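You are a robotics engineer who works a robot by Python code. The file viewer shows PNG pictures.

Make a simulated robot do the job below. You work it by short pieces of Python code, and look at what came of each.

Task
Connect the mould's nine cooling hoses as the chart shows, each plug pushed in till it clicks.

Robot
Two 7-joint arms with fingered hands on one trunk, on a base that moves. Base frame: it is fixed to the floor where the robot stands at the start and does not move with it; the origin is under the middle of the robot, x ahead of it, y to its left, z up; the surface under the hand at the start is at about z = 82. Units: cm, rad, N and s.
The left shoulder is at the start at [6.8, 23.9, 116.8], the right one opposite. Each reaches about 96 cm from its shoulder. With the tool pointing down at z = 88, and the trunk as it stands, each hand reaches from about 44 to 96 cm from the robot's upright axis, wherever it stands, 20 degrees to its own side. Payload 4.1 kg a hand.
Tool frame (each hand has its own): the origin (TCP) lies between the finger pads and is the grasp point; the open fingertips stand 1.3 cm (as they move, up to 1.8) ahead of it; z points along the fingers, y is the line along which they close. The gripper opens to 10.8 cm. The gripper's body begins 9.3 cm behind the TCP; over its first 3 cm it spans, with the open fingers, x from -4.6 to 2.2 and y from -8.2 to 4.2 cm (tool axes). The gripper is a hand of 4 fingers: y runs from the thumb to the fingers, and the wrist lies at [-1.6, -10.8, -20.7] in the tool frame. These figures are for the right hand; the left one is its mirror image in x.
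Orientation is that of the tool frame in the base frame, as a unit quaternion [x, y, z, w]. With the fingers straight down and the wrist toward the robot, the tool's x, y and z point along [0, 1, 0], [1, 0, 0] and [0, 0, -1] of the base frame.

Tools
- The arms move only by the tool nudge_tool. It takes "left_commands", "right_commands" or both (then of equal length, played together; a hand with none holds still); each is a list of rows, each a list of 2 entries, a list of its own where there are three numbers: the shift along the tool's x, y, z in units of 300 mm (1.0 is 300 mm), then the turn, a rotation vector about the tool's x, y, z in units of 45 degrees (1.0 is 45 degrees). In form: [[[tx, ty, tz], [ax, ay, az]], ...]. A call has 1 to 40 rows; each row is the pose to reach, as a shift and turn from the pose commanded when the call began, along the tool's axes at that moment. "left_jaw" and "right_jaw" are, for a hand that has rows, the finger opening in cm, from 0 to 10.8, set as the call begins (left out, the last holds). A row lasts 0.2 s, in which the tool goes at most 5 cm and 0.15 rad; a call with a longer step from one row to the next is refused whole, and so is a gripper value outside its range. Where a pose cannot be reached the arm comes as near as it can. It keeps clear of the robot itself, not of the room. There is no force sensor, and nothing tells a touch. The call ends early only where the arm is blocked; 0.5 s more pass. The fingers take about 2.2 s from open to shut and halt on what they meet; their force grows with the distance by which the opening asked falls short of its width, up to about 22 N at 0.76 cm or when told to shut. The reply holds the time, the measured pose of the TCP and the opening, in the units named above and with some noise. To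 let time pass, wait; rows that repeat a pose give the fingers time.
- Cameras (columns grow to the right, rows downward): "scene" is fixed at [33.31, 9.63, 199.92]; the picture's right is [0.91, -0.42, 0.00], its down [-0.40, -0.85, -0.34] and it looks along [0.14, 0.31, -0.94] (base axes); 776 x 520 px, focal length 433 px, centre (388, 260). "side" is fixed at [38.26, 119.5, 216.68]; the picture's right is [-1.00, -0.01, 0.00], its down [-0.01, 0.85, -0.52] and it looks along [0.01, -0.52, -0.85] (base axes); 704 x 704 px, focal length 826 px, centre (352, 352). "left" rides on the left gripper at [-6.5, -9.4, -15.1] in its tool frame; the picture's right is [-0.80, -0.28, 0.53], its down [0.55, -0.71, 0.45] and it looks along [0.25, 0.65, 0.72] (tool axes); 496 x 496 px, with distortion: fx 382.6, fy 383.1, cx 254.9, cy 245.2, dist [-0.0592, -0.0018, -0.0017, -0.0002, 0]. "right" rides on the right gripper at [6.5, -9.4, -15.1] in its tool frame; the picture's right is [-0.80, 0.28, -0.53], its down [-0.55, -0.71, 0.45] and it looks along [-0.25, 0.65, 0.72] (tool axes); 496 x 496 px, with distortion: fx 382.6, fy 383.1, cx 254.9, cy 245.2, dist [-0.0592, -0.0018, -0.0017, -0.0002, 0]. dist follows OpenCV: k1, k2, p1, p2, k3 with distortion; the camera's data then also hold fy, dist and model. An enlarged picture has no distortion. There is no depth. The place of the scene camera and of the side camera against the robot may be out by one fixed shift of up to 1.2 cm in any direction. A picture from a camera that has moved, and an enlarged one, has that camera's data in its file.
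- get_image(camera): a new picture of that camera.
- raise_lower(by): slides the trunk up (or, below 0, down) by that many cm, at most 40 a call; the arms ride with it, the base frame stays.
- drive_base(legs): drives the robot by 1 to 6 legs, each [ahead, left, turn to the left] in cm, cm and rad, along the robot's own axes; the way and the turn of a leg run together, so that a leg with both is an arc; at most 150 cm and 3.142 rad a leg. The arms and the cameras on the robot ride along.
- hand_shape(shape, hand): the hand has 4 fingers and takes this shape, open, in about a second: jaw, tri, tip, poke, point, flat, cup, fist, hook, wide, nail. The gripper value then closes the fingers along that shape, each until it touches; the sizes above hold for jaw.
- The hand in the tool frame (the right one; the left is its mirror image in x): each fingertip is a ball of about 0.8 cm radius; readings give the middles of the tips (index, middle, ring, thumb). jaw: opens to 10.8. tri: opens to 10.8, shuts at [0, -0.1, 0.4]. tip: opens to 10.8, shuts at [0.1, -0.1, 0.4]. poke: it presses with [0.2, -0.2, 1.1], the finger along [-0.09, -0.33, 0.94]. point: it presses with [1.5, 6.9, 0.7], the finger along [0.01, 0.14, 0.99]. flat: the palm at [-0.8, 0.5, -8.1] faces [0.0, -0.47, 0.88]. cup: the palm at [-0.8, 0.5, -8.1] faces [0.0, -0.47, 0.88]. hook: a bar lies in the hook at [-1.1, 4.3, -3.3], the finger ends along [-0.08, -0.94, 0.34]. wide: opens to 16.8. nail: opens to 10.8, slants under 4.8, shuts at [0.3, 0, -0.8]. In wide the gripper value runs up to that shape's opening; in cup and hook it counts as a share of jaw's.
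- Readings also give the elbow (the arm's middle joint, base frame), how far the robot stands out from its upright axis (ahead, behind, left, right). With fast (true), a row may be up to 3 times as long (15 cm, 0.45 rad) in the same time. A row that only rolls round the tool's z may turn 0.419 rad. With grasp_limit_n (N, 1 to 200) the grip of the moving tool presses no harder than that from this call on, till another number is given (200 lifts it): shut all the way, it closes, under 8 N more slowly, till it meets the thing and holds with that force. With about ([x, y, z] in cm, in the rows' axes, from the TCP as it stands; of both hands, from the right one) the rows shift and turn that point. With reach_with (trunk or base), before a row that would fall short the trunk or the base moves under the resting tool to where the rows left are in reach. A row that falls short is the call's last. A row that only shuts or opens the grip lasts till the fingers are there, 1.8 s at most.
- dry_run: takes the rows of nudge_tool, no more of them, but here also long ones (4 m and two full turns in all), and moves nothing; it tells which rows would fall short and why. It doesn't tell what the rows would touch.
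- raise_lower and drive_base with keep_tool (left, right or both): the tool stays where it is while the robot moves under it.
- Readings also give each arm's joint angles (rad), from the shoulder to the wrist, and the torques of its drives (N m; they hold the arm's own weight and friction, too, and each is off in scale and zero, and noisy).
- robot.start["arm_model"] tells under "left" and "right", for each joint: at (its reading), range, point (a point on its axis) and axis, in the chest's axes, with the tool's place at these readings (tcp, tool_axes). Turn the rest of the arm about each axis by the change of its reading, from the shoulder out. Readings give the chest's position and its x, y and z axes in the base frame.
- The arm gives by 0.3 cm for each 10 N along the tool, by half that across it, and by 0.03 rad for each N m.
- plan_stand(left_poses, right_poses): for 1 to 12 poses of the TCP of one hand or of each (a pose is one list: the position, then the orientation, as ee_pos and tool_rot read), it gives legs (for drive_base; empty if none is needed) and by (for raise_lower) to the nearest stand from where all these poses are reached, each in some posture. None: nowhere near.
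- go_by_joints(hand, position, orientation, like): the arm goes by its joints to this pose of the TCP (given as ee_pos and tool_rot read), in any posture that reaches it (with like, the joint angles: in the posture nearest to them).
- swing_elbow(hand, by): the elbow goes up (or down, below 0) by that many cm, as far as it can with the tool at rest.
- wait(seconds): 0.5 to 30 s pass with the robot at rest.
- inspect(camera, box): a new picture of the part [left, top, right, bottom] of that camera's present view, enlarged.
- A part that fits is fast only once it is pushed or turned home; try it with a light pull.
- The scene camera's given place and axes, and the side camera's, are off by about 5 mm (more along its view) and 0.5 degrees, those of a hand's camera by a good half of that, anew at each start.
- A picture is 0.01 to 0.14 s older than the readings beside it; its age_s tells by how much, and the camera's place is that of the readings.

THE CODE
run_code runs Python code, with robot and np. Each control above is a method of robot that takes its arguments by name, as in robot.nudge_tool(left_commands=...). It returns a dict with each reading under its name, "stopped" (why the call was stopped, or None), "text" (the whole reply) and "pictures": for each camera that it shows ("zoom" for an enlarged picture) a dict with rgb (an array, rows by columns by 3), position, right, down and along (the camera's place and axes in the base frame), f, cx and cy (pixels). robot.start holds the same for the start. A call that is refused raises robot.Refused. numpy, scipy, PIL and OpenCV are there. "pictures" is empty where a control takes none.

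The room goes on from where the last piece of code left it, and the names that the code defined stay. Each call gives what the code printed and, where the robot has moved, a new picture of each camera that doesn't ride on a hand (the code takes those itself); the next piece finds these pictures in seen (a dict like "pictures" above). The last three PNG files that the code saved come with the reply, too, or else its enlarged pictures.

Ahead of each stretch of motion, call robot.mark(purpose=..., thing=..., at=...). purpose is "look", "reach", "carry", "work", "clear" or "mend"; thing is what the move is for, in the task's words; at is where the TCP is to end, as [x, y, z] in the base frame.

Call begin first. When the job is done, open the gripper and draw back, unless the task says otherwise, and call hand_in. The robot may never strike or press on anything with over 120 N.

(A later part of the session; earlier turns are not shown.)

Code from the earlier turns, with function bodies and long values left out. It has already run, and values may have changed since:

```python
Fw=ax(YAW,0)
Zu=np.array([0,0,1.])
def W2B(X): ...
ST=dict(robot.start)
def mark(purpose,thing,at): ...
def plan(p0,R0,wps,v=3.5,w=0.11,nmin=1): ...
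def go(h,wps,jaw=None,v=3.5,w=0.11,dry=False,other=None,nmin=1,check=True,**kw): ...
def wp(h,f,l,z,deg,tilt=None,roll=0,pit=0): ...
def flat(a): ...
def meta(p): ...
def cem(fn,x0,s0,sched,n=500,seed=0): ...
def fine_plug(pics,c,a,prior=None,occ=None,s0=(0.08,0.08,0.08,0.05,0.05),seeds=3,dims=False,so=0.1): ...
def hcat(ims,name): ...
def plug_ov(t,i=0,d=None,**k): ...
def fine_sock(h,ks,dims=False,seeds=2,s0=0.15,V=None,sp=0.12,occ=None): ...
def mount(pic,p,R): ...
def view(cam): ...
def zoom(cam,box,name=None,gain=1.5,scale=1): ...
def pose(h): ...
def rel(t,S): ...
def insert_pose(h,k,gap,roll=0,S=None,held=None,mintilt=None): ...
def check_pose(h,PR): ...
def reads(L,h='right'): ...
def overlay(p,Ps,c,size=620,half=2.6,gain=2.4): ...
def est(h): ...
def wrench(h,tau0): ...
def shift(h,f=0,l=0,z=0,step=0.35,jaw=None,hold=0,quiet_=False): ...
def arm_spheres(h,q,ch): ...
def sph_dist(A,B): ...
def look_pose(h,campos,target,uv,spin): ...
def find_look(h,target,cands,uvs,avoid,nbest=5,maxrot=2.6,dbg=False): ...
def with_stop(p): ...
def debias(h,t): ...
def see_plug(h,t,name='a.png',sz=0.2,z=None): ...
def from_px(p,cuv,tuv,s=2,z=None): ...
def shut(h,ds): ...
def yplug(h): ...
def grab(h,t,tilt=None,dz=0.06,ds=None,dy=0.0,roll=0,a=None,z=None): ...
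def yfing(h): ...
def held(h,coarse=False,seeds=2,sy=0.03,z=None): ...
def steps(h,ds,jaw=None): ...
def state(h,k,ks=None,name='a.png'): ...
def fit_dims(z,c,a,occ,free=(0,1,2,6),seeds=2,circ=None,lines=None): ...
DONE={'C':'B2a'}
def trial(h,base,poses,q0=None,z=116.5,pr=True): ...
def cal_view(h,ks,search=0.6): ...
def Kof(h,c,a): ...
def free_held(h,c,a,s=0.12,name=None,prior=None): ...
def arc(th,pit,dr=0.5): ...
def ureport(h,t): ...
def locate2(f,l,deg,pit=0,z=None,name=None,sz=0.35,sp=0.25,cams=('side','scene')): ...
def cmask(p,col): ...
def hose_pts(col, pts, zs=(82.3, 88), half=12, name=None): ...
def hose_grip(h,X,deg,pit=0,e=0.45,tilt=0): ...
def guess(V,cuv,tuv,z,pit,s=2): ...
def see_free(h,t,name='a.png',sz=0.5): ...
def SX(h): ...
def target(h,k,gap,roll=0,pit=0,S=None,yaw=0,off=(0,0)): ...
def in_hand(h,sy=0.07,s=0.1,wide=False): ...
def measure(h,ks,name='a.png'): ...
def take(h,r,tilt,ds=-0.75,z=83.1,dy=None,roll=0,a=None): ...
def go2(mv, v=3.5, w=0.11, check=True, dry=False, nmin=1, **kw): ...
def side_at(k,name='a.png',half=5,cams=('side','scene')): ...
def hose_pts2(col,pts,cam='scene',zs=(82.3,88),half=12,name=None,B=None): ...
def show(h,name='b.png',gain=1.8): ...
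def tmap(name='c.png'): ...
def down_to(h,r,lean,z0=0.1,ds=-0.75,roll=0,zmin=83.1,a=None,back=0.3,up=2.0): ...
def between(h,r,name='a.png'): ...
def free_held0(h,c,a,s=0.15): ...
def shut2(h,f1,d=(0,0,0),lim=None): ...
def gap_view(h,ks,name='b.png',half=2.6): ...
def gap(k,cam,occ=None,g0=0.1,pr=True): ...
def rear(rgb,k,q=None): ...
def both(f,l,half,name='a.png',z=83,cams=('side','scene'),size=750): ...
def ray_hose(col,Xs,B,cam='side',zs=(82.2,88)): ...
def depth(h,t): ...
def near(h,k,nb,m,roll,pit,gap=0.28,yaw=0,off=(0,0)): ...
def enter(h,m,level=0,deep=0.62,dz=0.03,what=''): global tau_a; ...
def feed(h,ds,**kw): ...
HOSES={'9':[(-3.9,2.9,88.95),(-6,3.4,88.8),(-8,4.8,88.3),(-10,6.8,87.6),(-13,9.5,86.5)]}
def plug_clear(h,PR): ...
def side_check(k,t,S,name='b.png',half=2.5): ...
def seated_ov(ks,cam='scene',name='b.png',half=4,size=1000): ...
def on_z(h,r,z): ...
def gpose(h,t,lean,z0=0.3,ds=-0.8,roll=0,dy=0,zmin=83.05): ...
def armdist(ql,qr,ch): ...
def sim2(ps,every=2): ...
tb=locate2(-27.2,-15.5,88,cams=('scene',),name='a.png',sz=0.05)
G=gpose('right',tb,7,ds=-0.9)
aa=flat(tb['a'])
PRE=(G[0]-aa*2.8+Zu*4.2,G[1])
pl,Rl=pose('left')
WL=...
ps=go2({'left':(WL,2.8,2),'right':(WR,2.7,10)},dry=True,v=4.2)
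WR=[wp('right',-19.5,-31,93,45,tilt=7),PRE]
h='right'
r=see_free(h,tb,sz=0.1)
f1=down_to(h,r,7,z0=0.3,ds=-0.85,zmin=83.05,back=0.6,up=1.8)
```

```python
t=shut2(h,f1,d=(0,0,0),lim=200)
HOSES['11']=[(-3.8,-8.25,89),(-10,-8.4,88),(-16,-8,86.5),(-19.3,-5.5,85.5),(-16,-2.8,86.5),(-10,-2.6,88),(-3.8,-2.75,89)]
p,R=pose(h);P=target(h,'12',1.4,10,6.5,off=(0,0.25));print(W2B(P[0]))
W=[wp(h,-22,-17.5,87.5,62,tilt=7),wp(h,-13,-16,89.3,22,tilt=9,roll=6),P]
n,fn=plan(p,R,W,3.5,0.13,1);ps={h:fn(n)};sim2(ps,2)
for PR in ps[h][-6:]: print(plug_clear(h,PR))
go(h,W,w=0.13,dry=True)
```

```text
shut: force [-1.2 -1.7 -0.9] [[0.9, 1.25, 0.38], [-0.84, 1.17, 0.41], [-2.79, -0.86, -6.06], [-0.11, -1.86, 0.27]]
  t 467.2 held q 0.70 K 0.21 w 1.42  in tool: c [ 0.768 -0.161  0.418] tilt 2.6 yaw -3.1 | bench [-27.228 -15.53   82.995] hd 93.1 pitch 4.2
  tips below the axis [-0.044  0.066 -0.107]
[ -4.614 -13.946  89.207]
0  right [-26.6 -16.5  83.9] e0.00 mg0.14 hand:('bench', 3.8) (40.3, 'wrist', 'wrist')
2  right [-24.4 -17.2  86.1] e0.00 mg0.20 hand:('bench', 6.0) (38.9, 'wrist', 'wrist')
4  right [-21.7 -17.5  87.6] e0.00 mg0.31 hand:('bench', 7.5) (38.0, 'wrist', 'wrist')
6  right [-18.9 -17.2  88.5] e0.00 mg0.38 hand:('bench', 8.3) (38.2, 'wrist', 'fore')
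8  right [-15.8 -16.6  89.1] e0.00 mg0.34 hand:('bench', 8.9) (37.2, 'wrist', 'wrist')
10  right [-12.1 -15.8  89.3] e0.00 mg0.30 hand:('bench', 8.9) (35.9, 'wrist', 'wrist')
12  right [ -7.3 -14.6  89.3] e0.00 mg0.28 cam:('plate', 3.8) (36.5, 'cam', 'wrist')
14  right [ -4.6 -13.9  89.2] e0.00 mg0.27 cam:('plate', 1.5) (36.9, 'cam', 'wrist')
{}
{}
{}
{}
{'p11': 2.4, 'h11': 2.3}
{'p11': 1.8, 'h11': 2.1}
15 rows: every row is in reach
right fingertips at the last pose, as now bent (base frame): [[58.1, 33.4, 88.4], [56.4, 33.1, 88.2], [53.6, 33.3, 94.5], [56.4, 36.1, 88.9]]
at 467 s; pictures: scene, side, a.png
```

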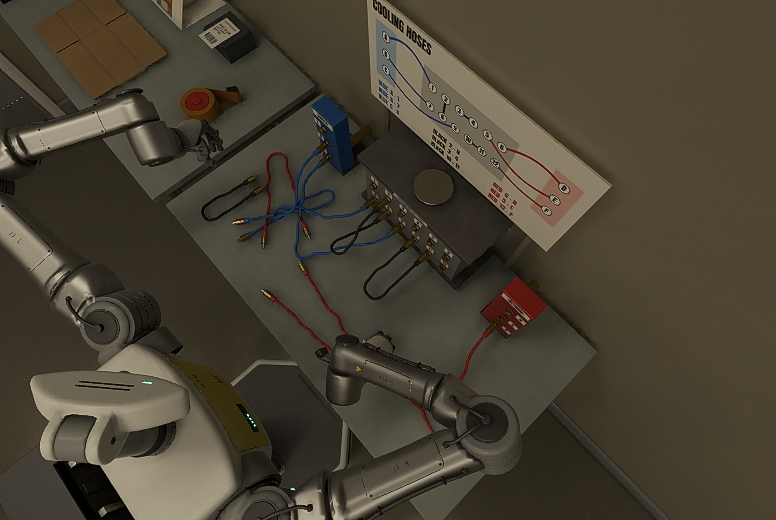

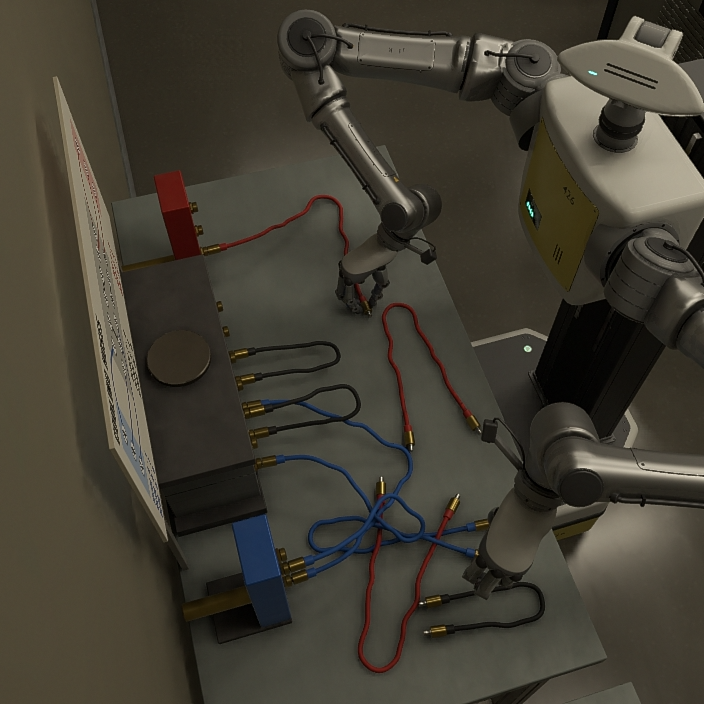

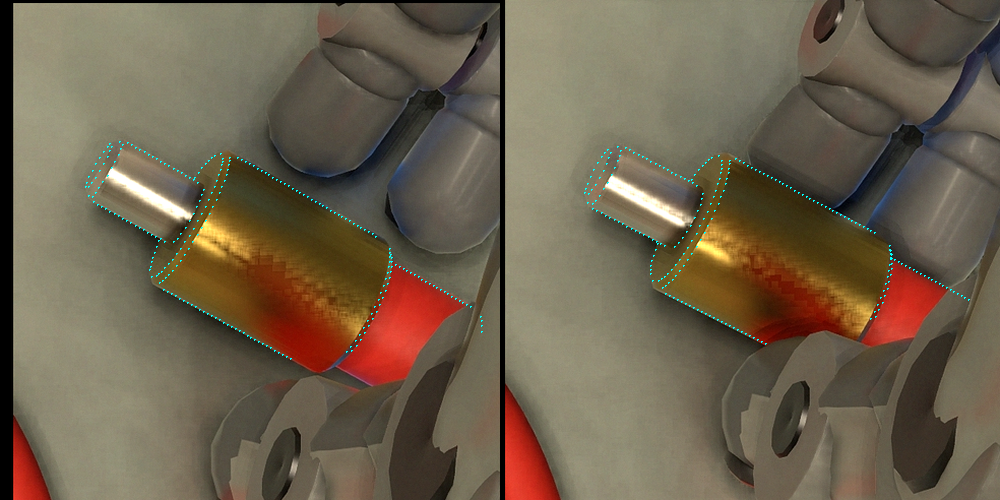

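```python
P=target(h,'12',1.5,12,7.5,off=(0,0.25));W[-1]=P
mark('carry','red hose plug to socket 12',P[0])
go(h,W,w=0.13,check=False)
m=measure(h,['12','6']);depth(h,m['t']);V=show(h)
```

```text
right n=15 at [ -4.8   -14.036  88.732] err [-0.088 -0.078 -0.412] rot [-0.001  0.01   0.005] w 1.18
  sock ['12', '6'] d(f,l,z) [-0.072 -0.055  0.012]  q 0.83
  t 470.7 held q 0.73 K 0.21 w 1.18  in tool: c [ 0.746 -0.005  0.434] tilt 3.5 yaw -3.1 | bench [ -3.994 -13.984  88.428] hd 0.5 pitch 6.0
  pin tip from the mouth: f -1.54 l -0.15 z -0.30 | yaw 0.5 pitch 6.0
  tips below the axis [-0.078  0.008 -0.101] [[0.81, 1.26, 0.36], [-0.92, 1.23, 0.34], [0.05, -1.5, 0.29]]
at 471 s; pictures: scene, side, a.png, b.png
```

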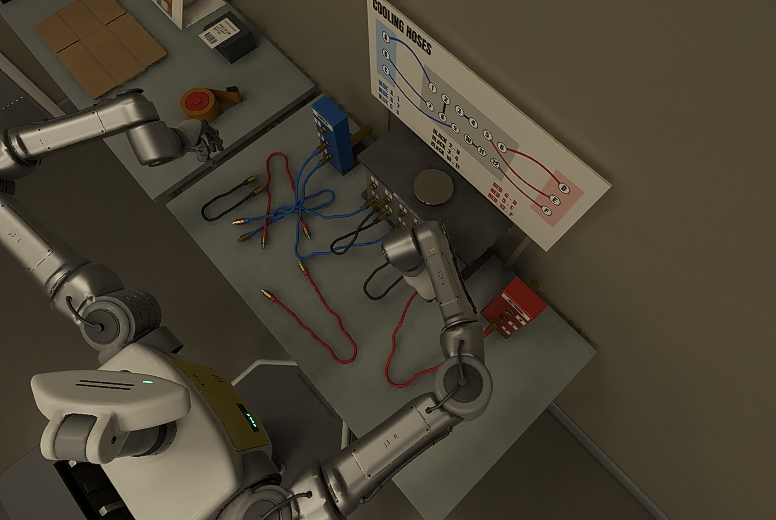

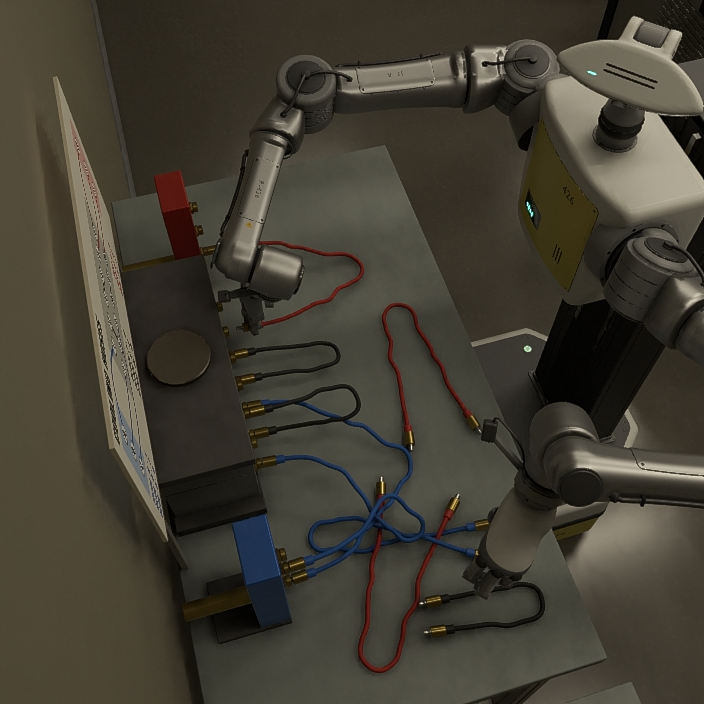

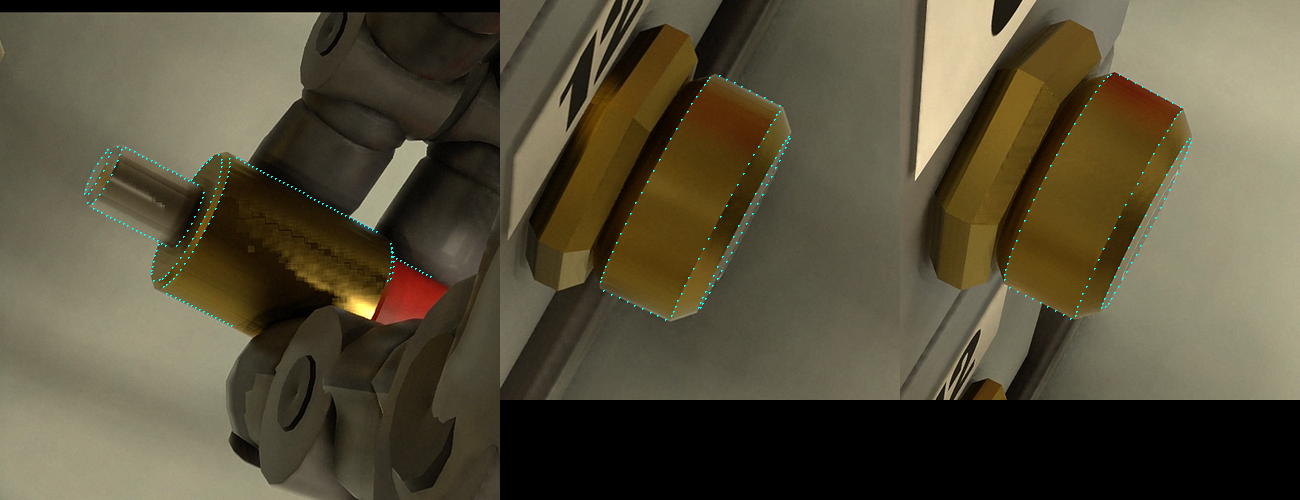

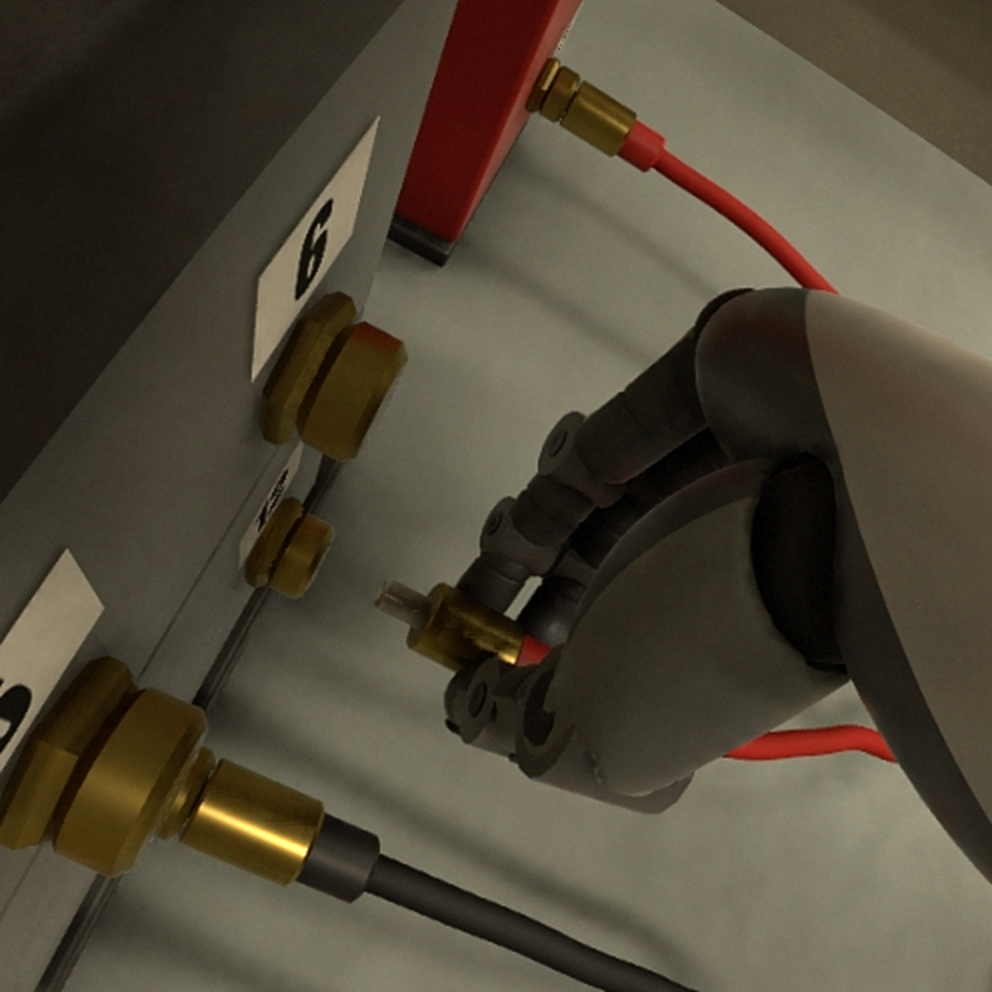

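```python
for pit in(0,2,4): check_pose(h,target(h,'12',-1.2,12,pit))
m=near(h,'12','6',m,12,6.5)
```

```text
pose check: err 0.000 margin 0.27 wrist:plate 4.6 fore:plate 5.4 elbow:return 11.3 j7:plate 1.4 cam:ring 1.0 hand:s6 0.3
  pose check: err 0.000 margin 0.29 wrist:plate 4.7 fore:plate 5.3 elbow:return 11.5 j7:plate 1.9 cam:ring 1.1 hand:s6 0.5
  pose check: err 0.000 margin 0.30 wrist:plate 4.9 fore:plate 5.3 elbow:return 11.6 j7:plate 2.4 cam:ring 1.3 hand:s6 0.8
right n=1 at [ -3.585 -13.62   89.096] err [-0.039  0.243  0.094] rot [-0.005 -0.002 -0.003] w 1.18
  sock ['12', '6'] d(f,l,z) [-0.198  0.093  0.044]  q 0.83
  t 471.4 held q 0.76 K 0.20 w 1.18  in tool: c [ 0.757 -0.021  0.413] tilt 3.3 yaw -3.1 | bench [ -2.768 -13.569  88.825] hd -0.2 pitch 6.8
  pin tip from the mouth: f -0.19 l 0.09 z 0.10 | yaw -0.2 pitch 6.8
  tips below the axis [-0.056  0.024 -0.082] [[0.81, 1.26, 0.36], [-0.92, 1.23, 0.34], [0.05, -1.5, 0.29]]
at 471 s; pictures: scene, side, a.png
```

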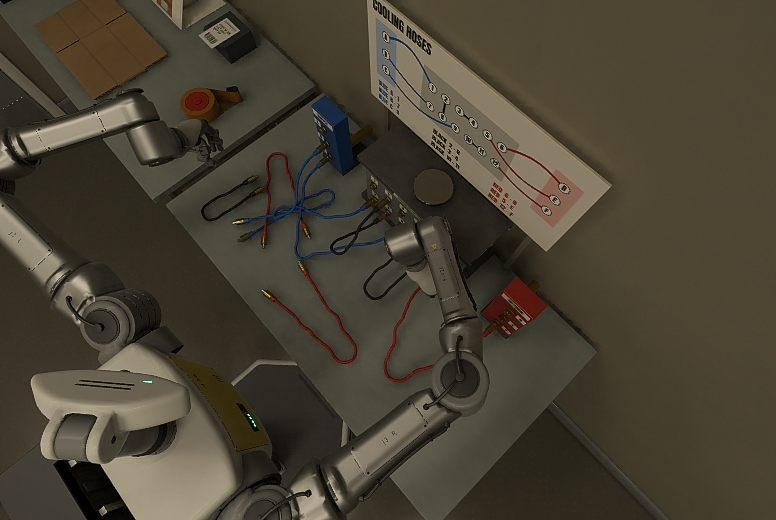

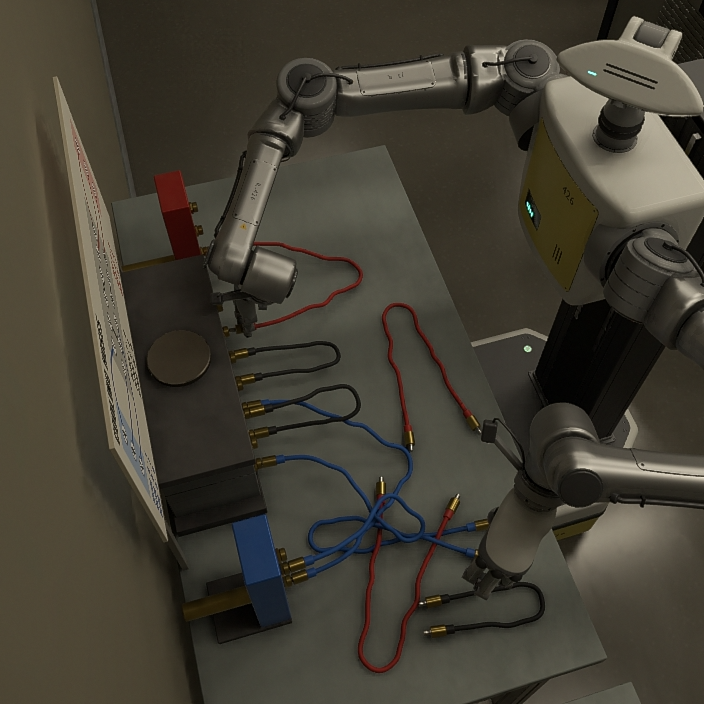

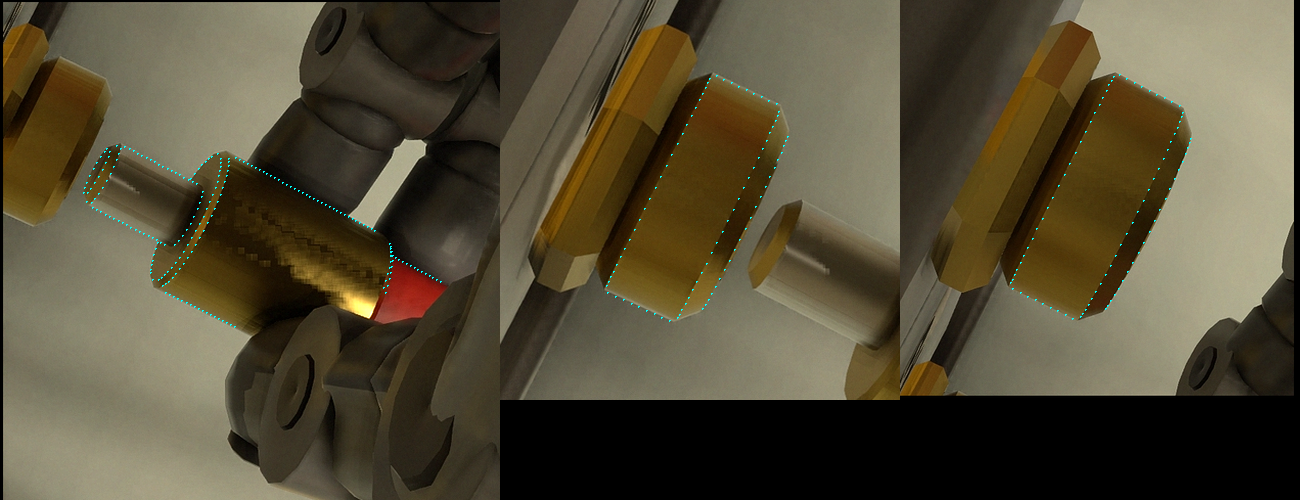

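```python
enter(h,m,level=2,what='red hose plug into socket 12')
t=in_hand(h);depth(h,t);rel(t,m['S']);hcat([t['ov']],'b.png');side_at('12',name='a.png',half=3.5,cams=('side',))
```

```text
feed: asked [ 0.808 -0.095  0.043] went [ 0.612 -0.154  0.013] force change [ 4.6 -1.9  0.7] total [ 4.6 -1.9  0.7] w 1.26
  t 472.5 held q 0.17 K 0.28 w 1.26  in tool: c [-0.568 -0.005  0.298] tilt -14.9 yaw -0.0 | bench [ -3.528 -13.765  88.756] hd -7.5 pitch 22.0
  tips below the axis [ 0.454 -0.136  0.008] [[0.79, 1.09, 0.39], [-1.01, 1.13, 0.28], [-0.02, -1.55, 0.16]]
  pin tip from the mouth: f -1.12 l -0.39 z 0.65 | yaw -7.5 pitch 22.0
at 472 s; pictures: scene, side, b.png, a.png
```

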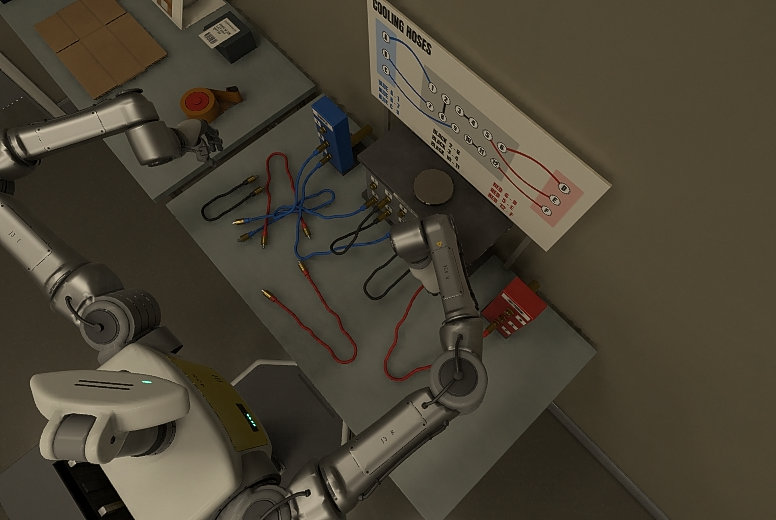

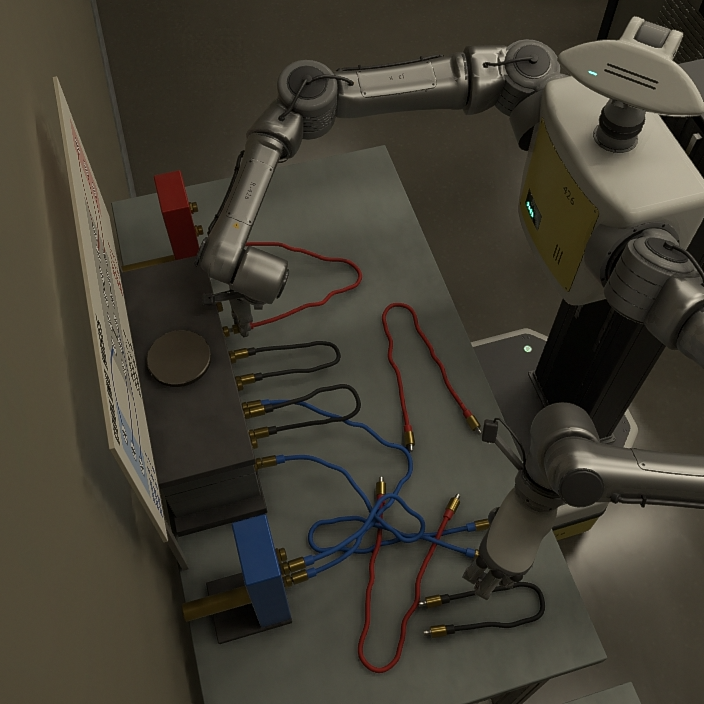

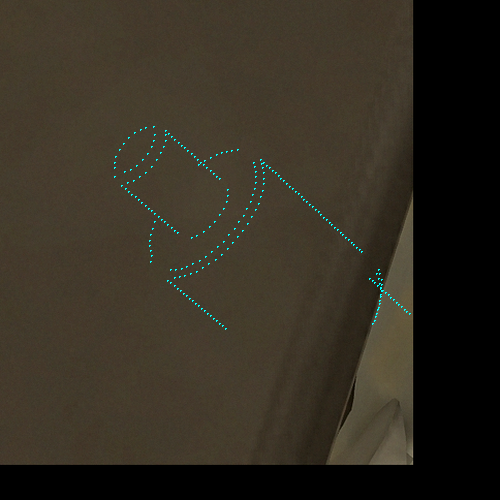

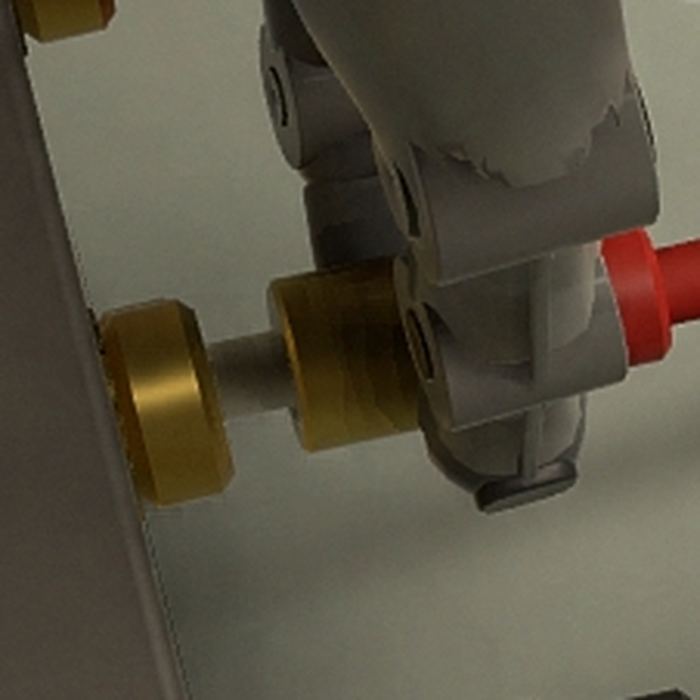

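```python
feed(h,[(0.4,0,0,.8),(0.8,0,0,1.6),(1.15,0,0,2.0),(1.42,0,0,2.0)])
print(ST[h+'_fingertips']);side_at('12',name='a.png',half=3.5,cams=('side',))
```

```text
feed: asked [ 1.425 -0.     0.112] went [1.243 0.105 0.136] force change [ 9.8  3.8 -2.4] total [14.2  1.7 -1.5] w 1.16
[[1.02, 1.08, 0.44], [-1.04, 1.13, 0.14], [-2.73, -0.44, -7.13], [-0.02, -1.55, 0.16]]
at 474 s; pictures: scene, side, a.png
```

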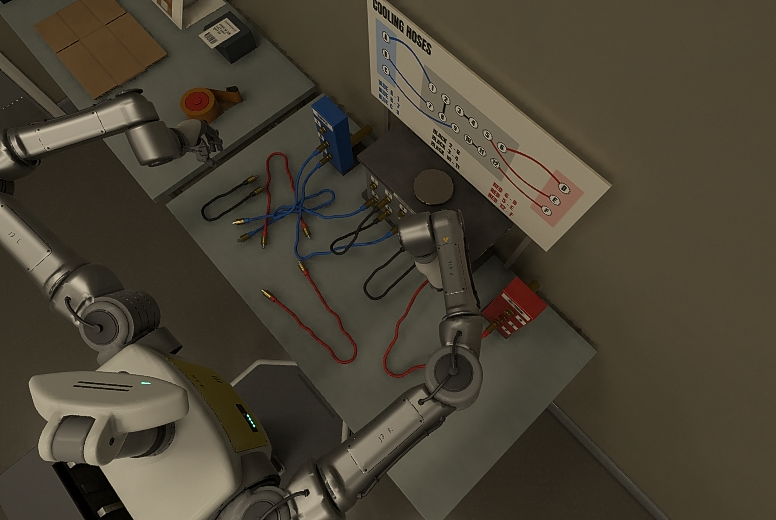

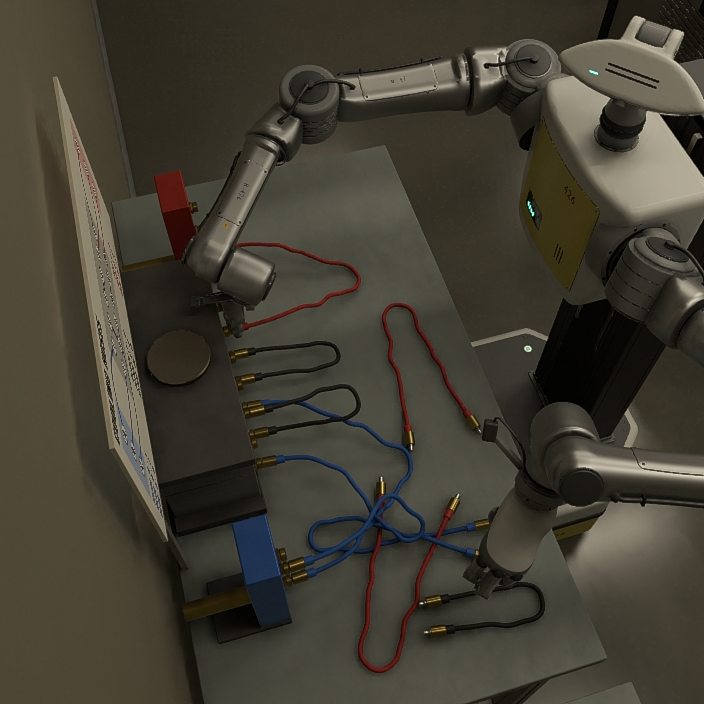

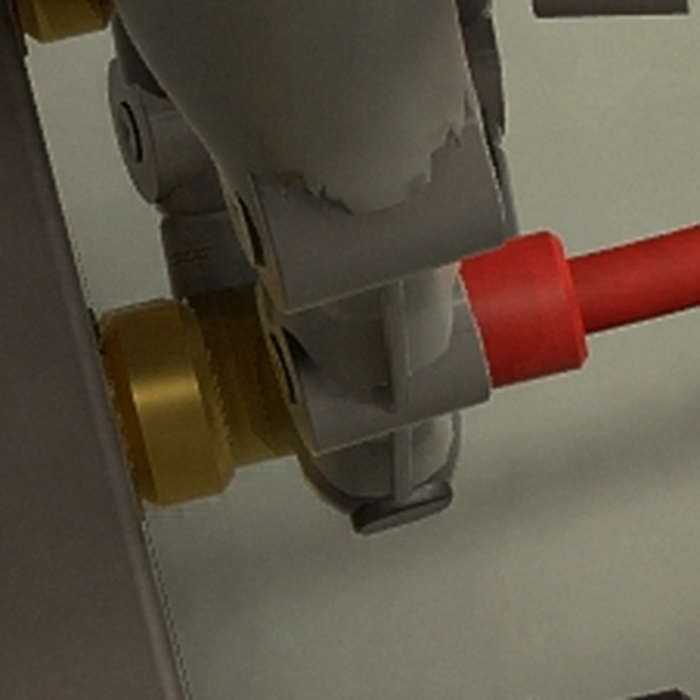

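```python
mark('work','light pull on the red hose plug in socket 12',pose(h)[0]-Fw*0.1)
feed(h,[(-0.4,0,0),(-0.8,0,0)])
side_at('12',name='a.png',half=3.5,cams=('side',));seated_ov(['12'],cam='side',name='b.png',half=4,size=800)
```

```text
feed: asked [-0.8 -0.   0. ] went [-0.123 -0.083 -0.032] force change [-20.6  -1.5   1.5] total [-6.4  0.3 -0.1] w 1.16
px per cm 100.0
at 475 s; pictures: scene, side, a.png, b.png
```

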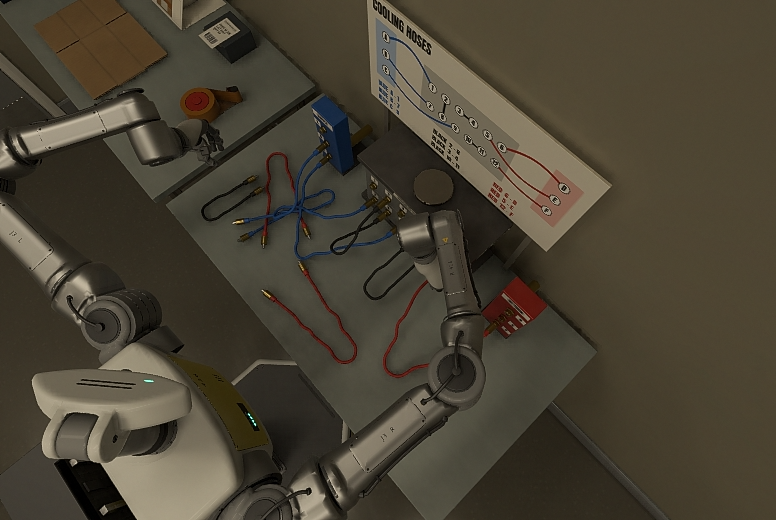

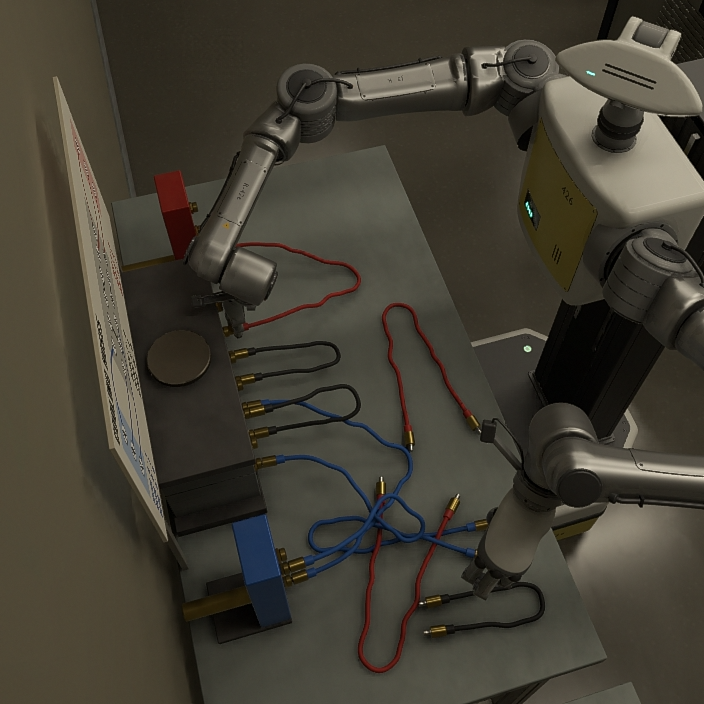

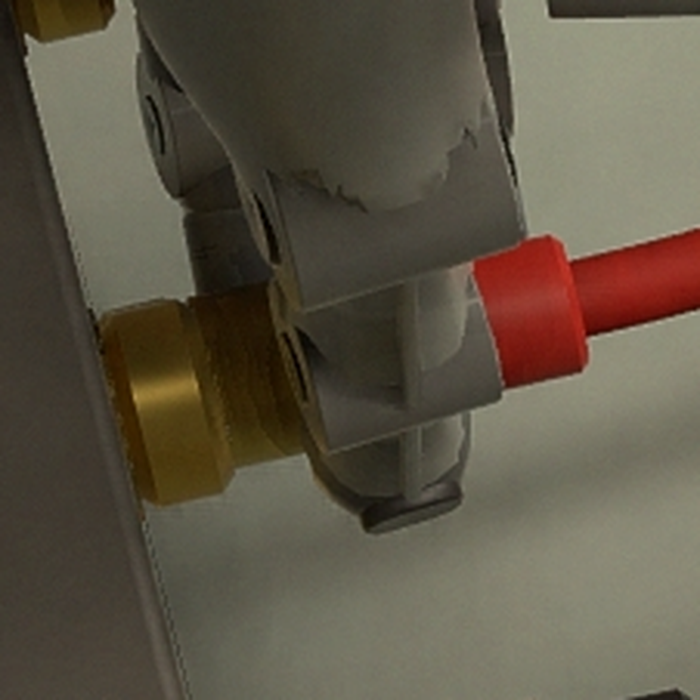

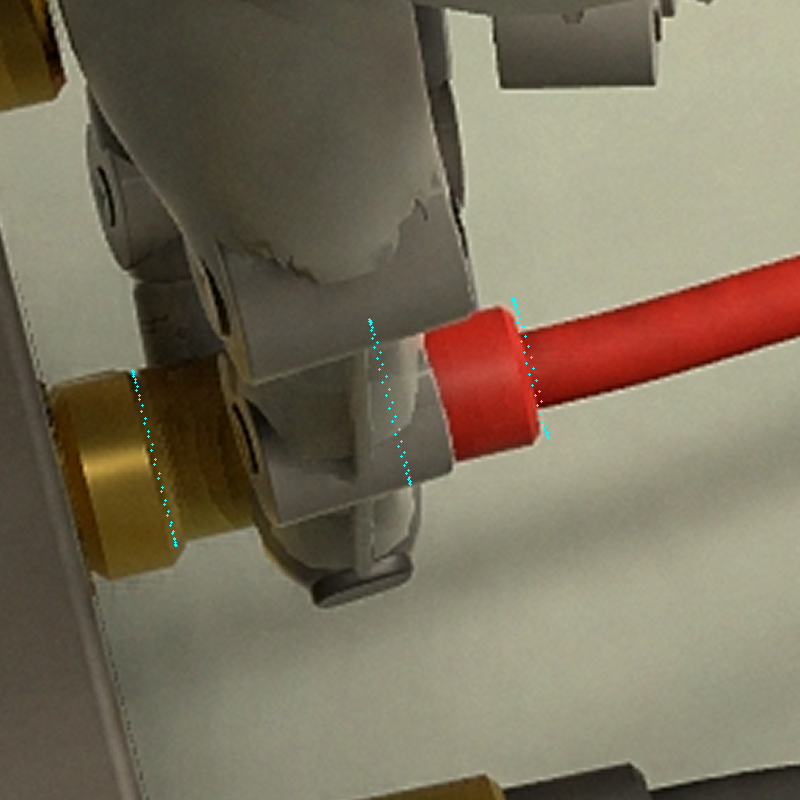

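```python
DONE['12']='R2b'
both(-26,14,8,name='a.png');tmap()
```

```text
at 475 s; pictures: a.png, c.png
```

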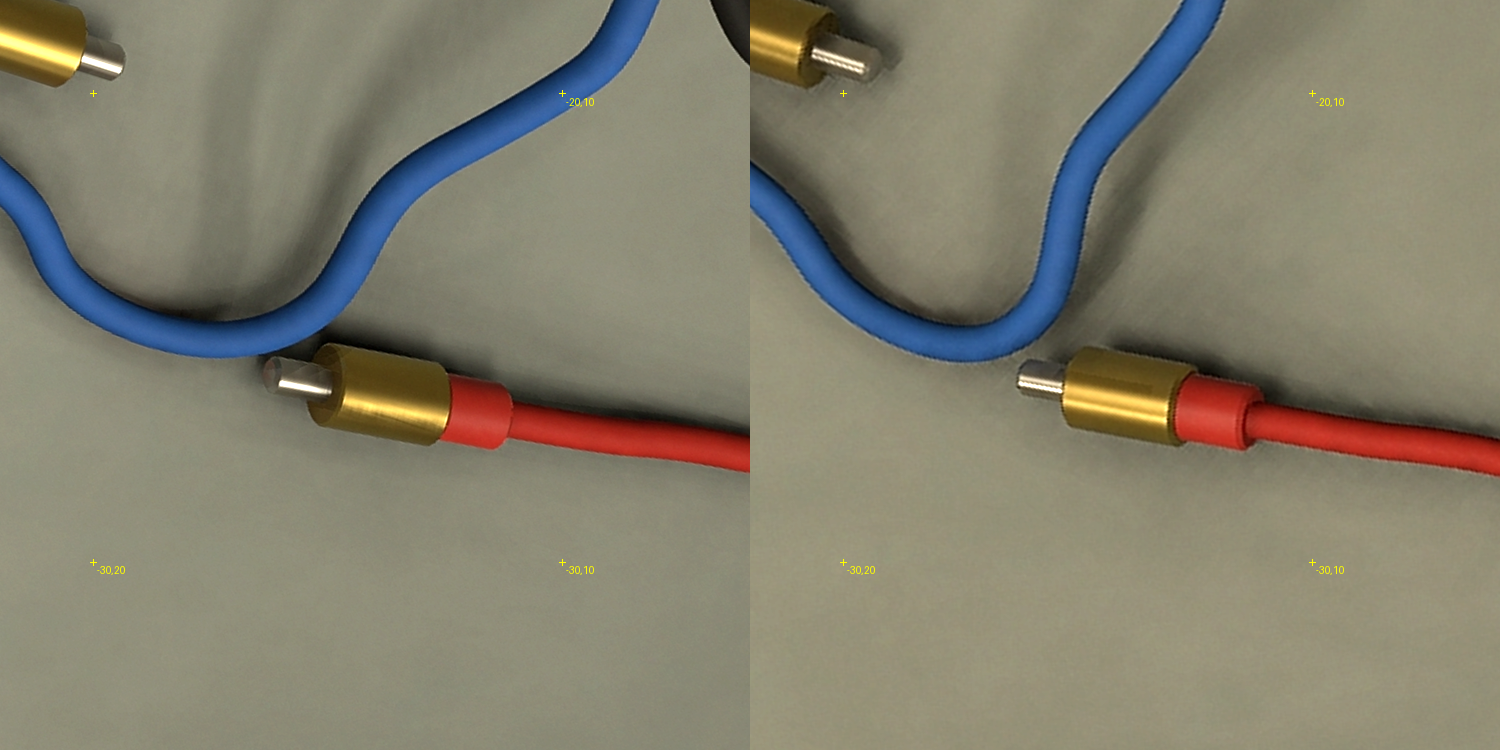

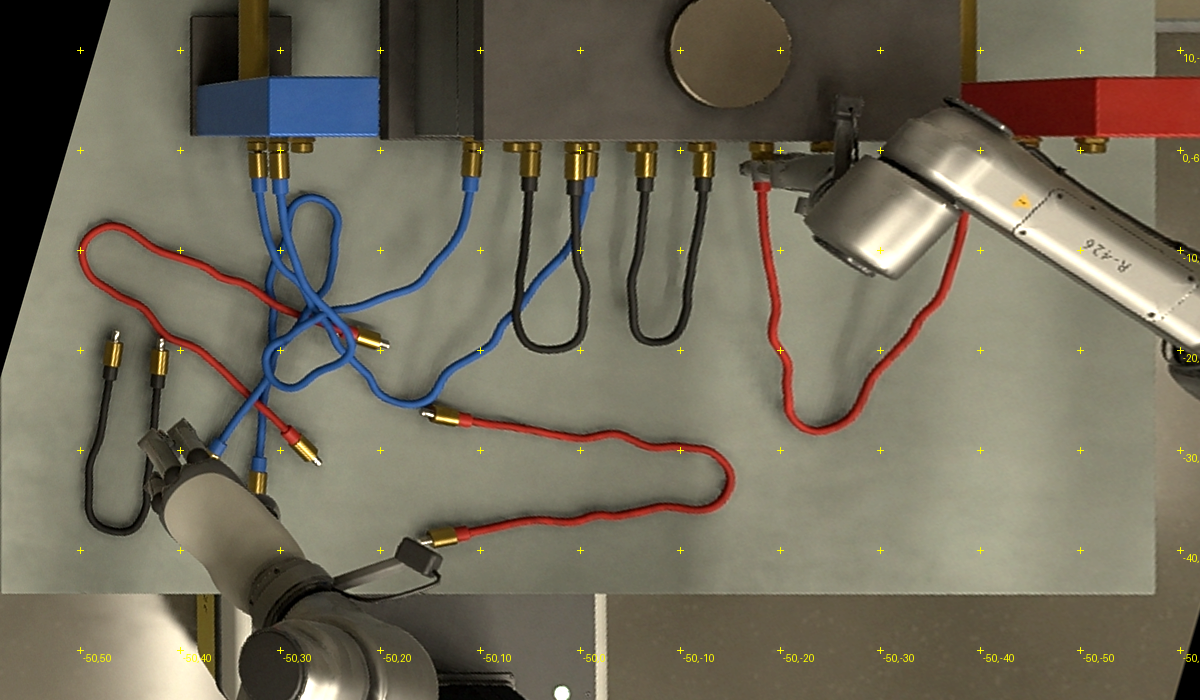

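```python
t3n=locate2(-26.4,13.9,79,sz=0.1)
G=gpose(h,t3n,7,ds=-0.9);aa=flat(t3n['a']);PRE=(G[0]-aa*2.8+Zu*4.2,G[1])
p,R=pose(h)
W=[(p+Zu*2.2-Fw*1.4,R),wp(h,-9,-14,96,5,tilt=8,roll=6),wp(h,-21,-8,97,38,tilt=7),wp(h,-27,3,93,70,tilt=7),PRE]
ps=go2({h:(W,2.7,2)},dry=True,v=3.8,w=0.12);sim2(ps,2)
HOSES['2']=[(-3.8,8.25,97),(-10,8,96.5),(-16,7.5,94),(-20,7.5,90.5),(-16,8.5,88),(-10,8.5,88.3),(-3.8,8.25,89)]
print([plug_clear(h,PR) for PR in ps[h][4:]])
```

```text
[-26.417  13.886  82.874] hd 78.9 pitch -1.5 inl 121 [92, 82]
19 rows: every row is in reach
right fingertips at the last pose, as now bent (base frame): [[29.1, 51.8, 87.1], [29.3, 50.0, 87.1], [28.0, 47.2, 94.1], [26.7, 50.6, 87.2]]
0  right [ -1.8 -13.8  89.2] e0.00 mg0.29 hand:('s6', 0.5) (38.9, 'cam', 'wrist')
2  right [ -2.5 -13.8  90.5] e0.00 mg0.27 hand:('s6', 1.5) (38.3, 'cam', 'wrist')
4  right [ -7.1 -13.9  95.2] e0.00 mg0.18 hand:('s6', 5.2) (34.2, 'cam', 'wrist')
6  right [-12.8 -13.3  96.5] e0.00 mg0.15 hand:('s6', 10.2) (30.6, 'wrist', 'wrist')
8  right [-17.8 -10.7  96.9] e0.00 mg0.14 hand:('s6', 14.6) (27.7, 'wrist', 'wrist')
10  right [-21.6  -7.4  97. ] e0.00 mg0.15 hand:('bench', 16.9) (24.8, 'wrist', 'wrist')
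12  right [-24.8  -3.3  95.8] e0.00 mg0.20 hand:('bench', 15.7) (20.8, 'wrist', 'wrist')
14  right [-26.8   1.7  93.6] e0.00 mg0.29 hand:('bench', 13.5) (17.0, 'wrist', 'wrist')
16  right [-27.2   7.5  89.8] e0.00 mg0.38 hand:('bench', 9.7) (13.9, 'wrist', 'wrist')
18  right [-27.2  10.2  87.4] e0.00 mg0.43 hand:('bench', 7.3) (13.0, 'wrist', 'wrist')
[{}, {}, {}, {}, {}, {}, {}, {}, {}, {}, {}, {}, {}, {'h2': 2.2}, {'h2': 2.0}]
at 475 s; pictures: scene, side, 1237_zoom.png, 1238_zoom.png
```

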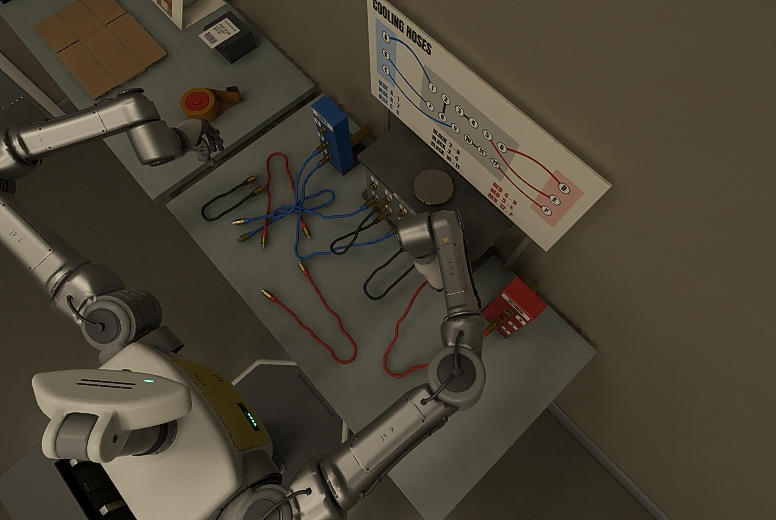

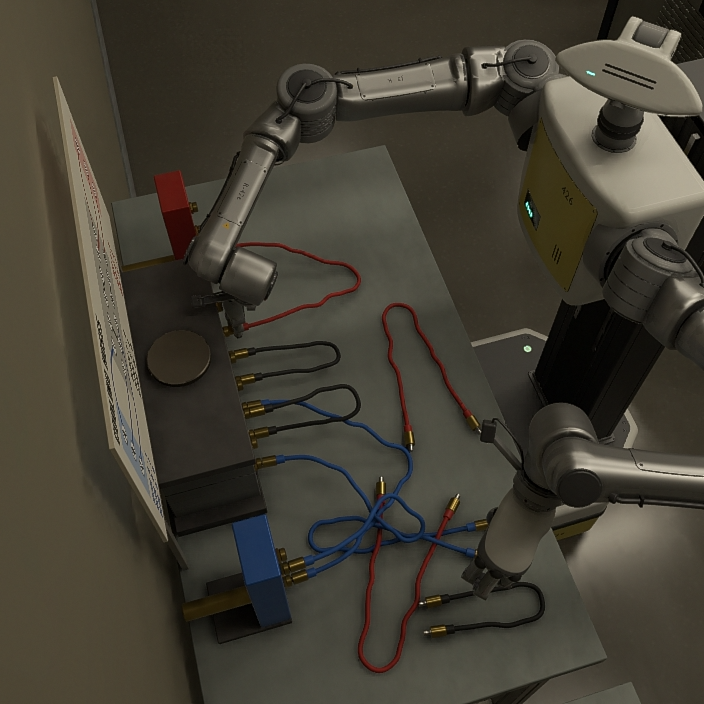

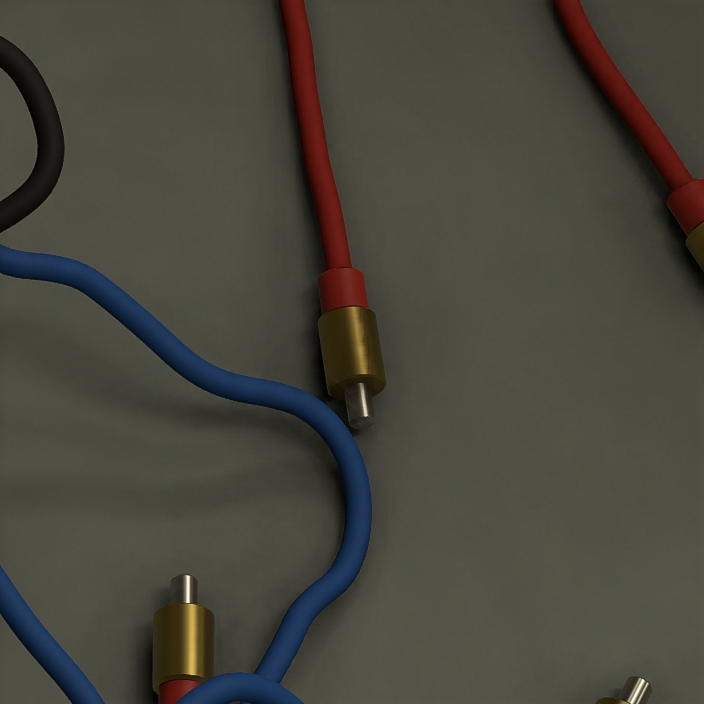

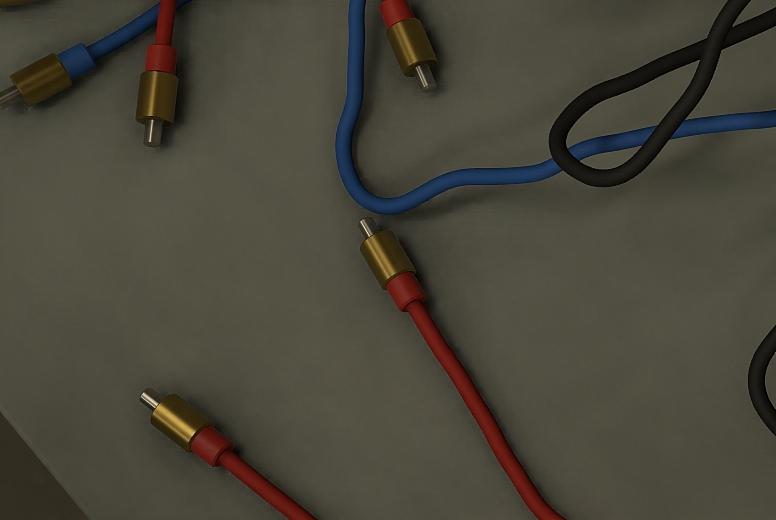

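```python
mark('reach','first plug of the red hose 5-E',PRE[0])
go2({h:(W,2.7,2)},v=3.8,w=0.12,check=False)
r=see_free(h,t3n,sz=0.1);V=show(h);side_at('12',name='c.png',half=4)
```

```text
right n=19 at [-27.425  10.091  87.433] err [-0.24  -0.139  0.038] rot [-0.001  0.001 -0.001] w 2.57
  seen q 0.81:  in tool: c [3.398 0.251 4.913] tilt 5.5 yaw -0.8 | bench [-26.416  13.935  82.967] hd 79.7 pitch 1.5
at 480 s; pictures: scene, side, a.png, b.png, c.png
```

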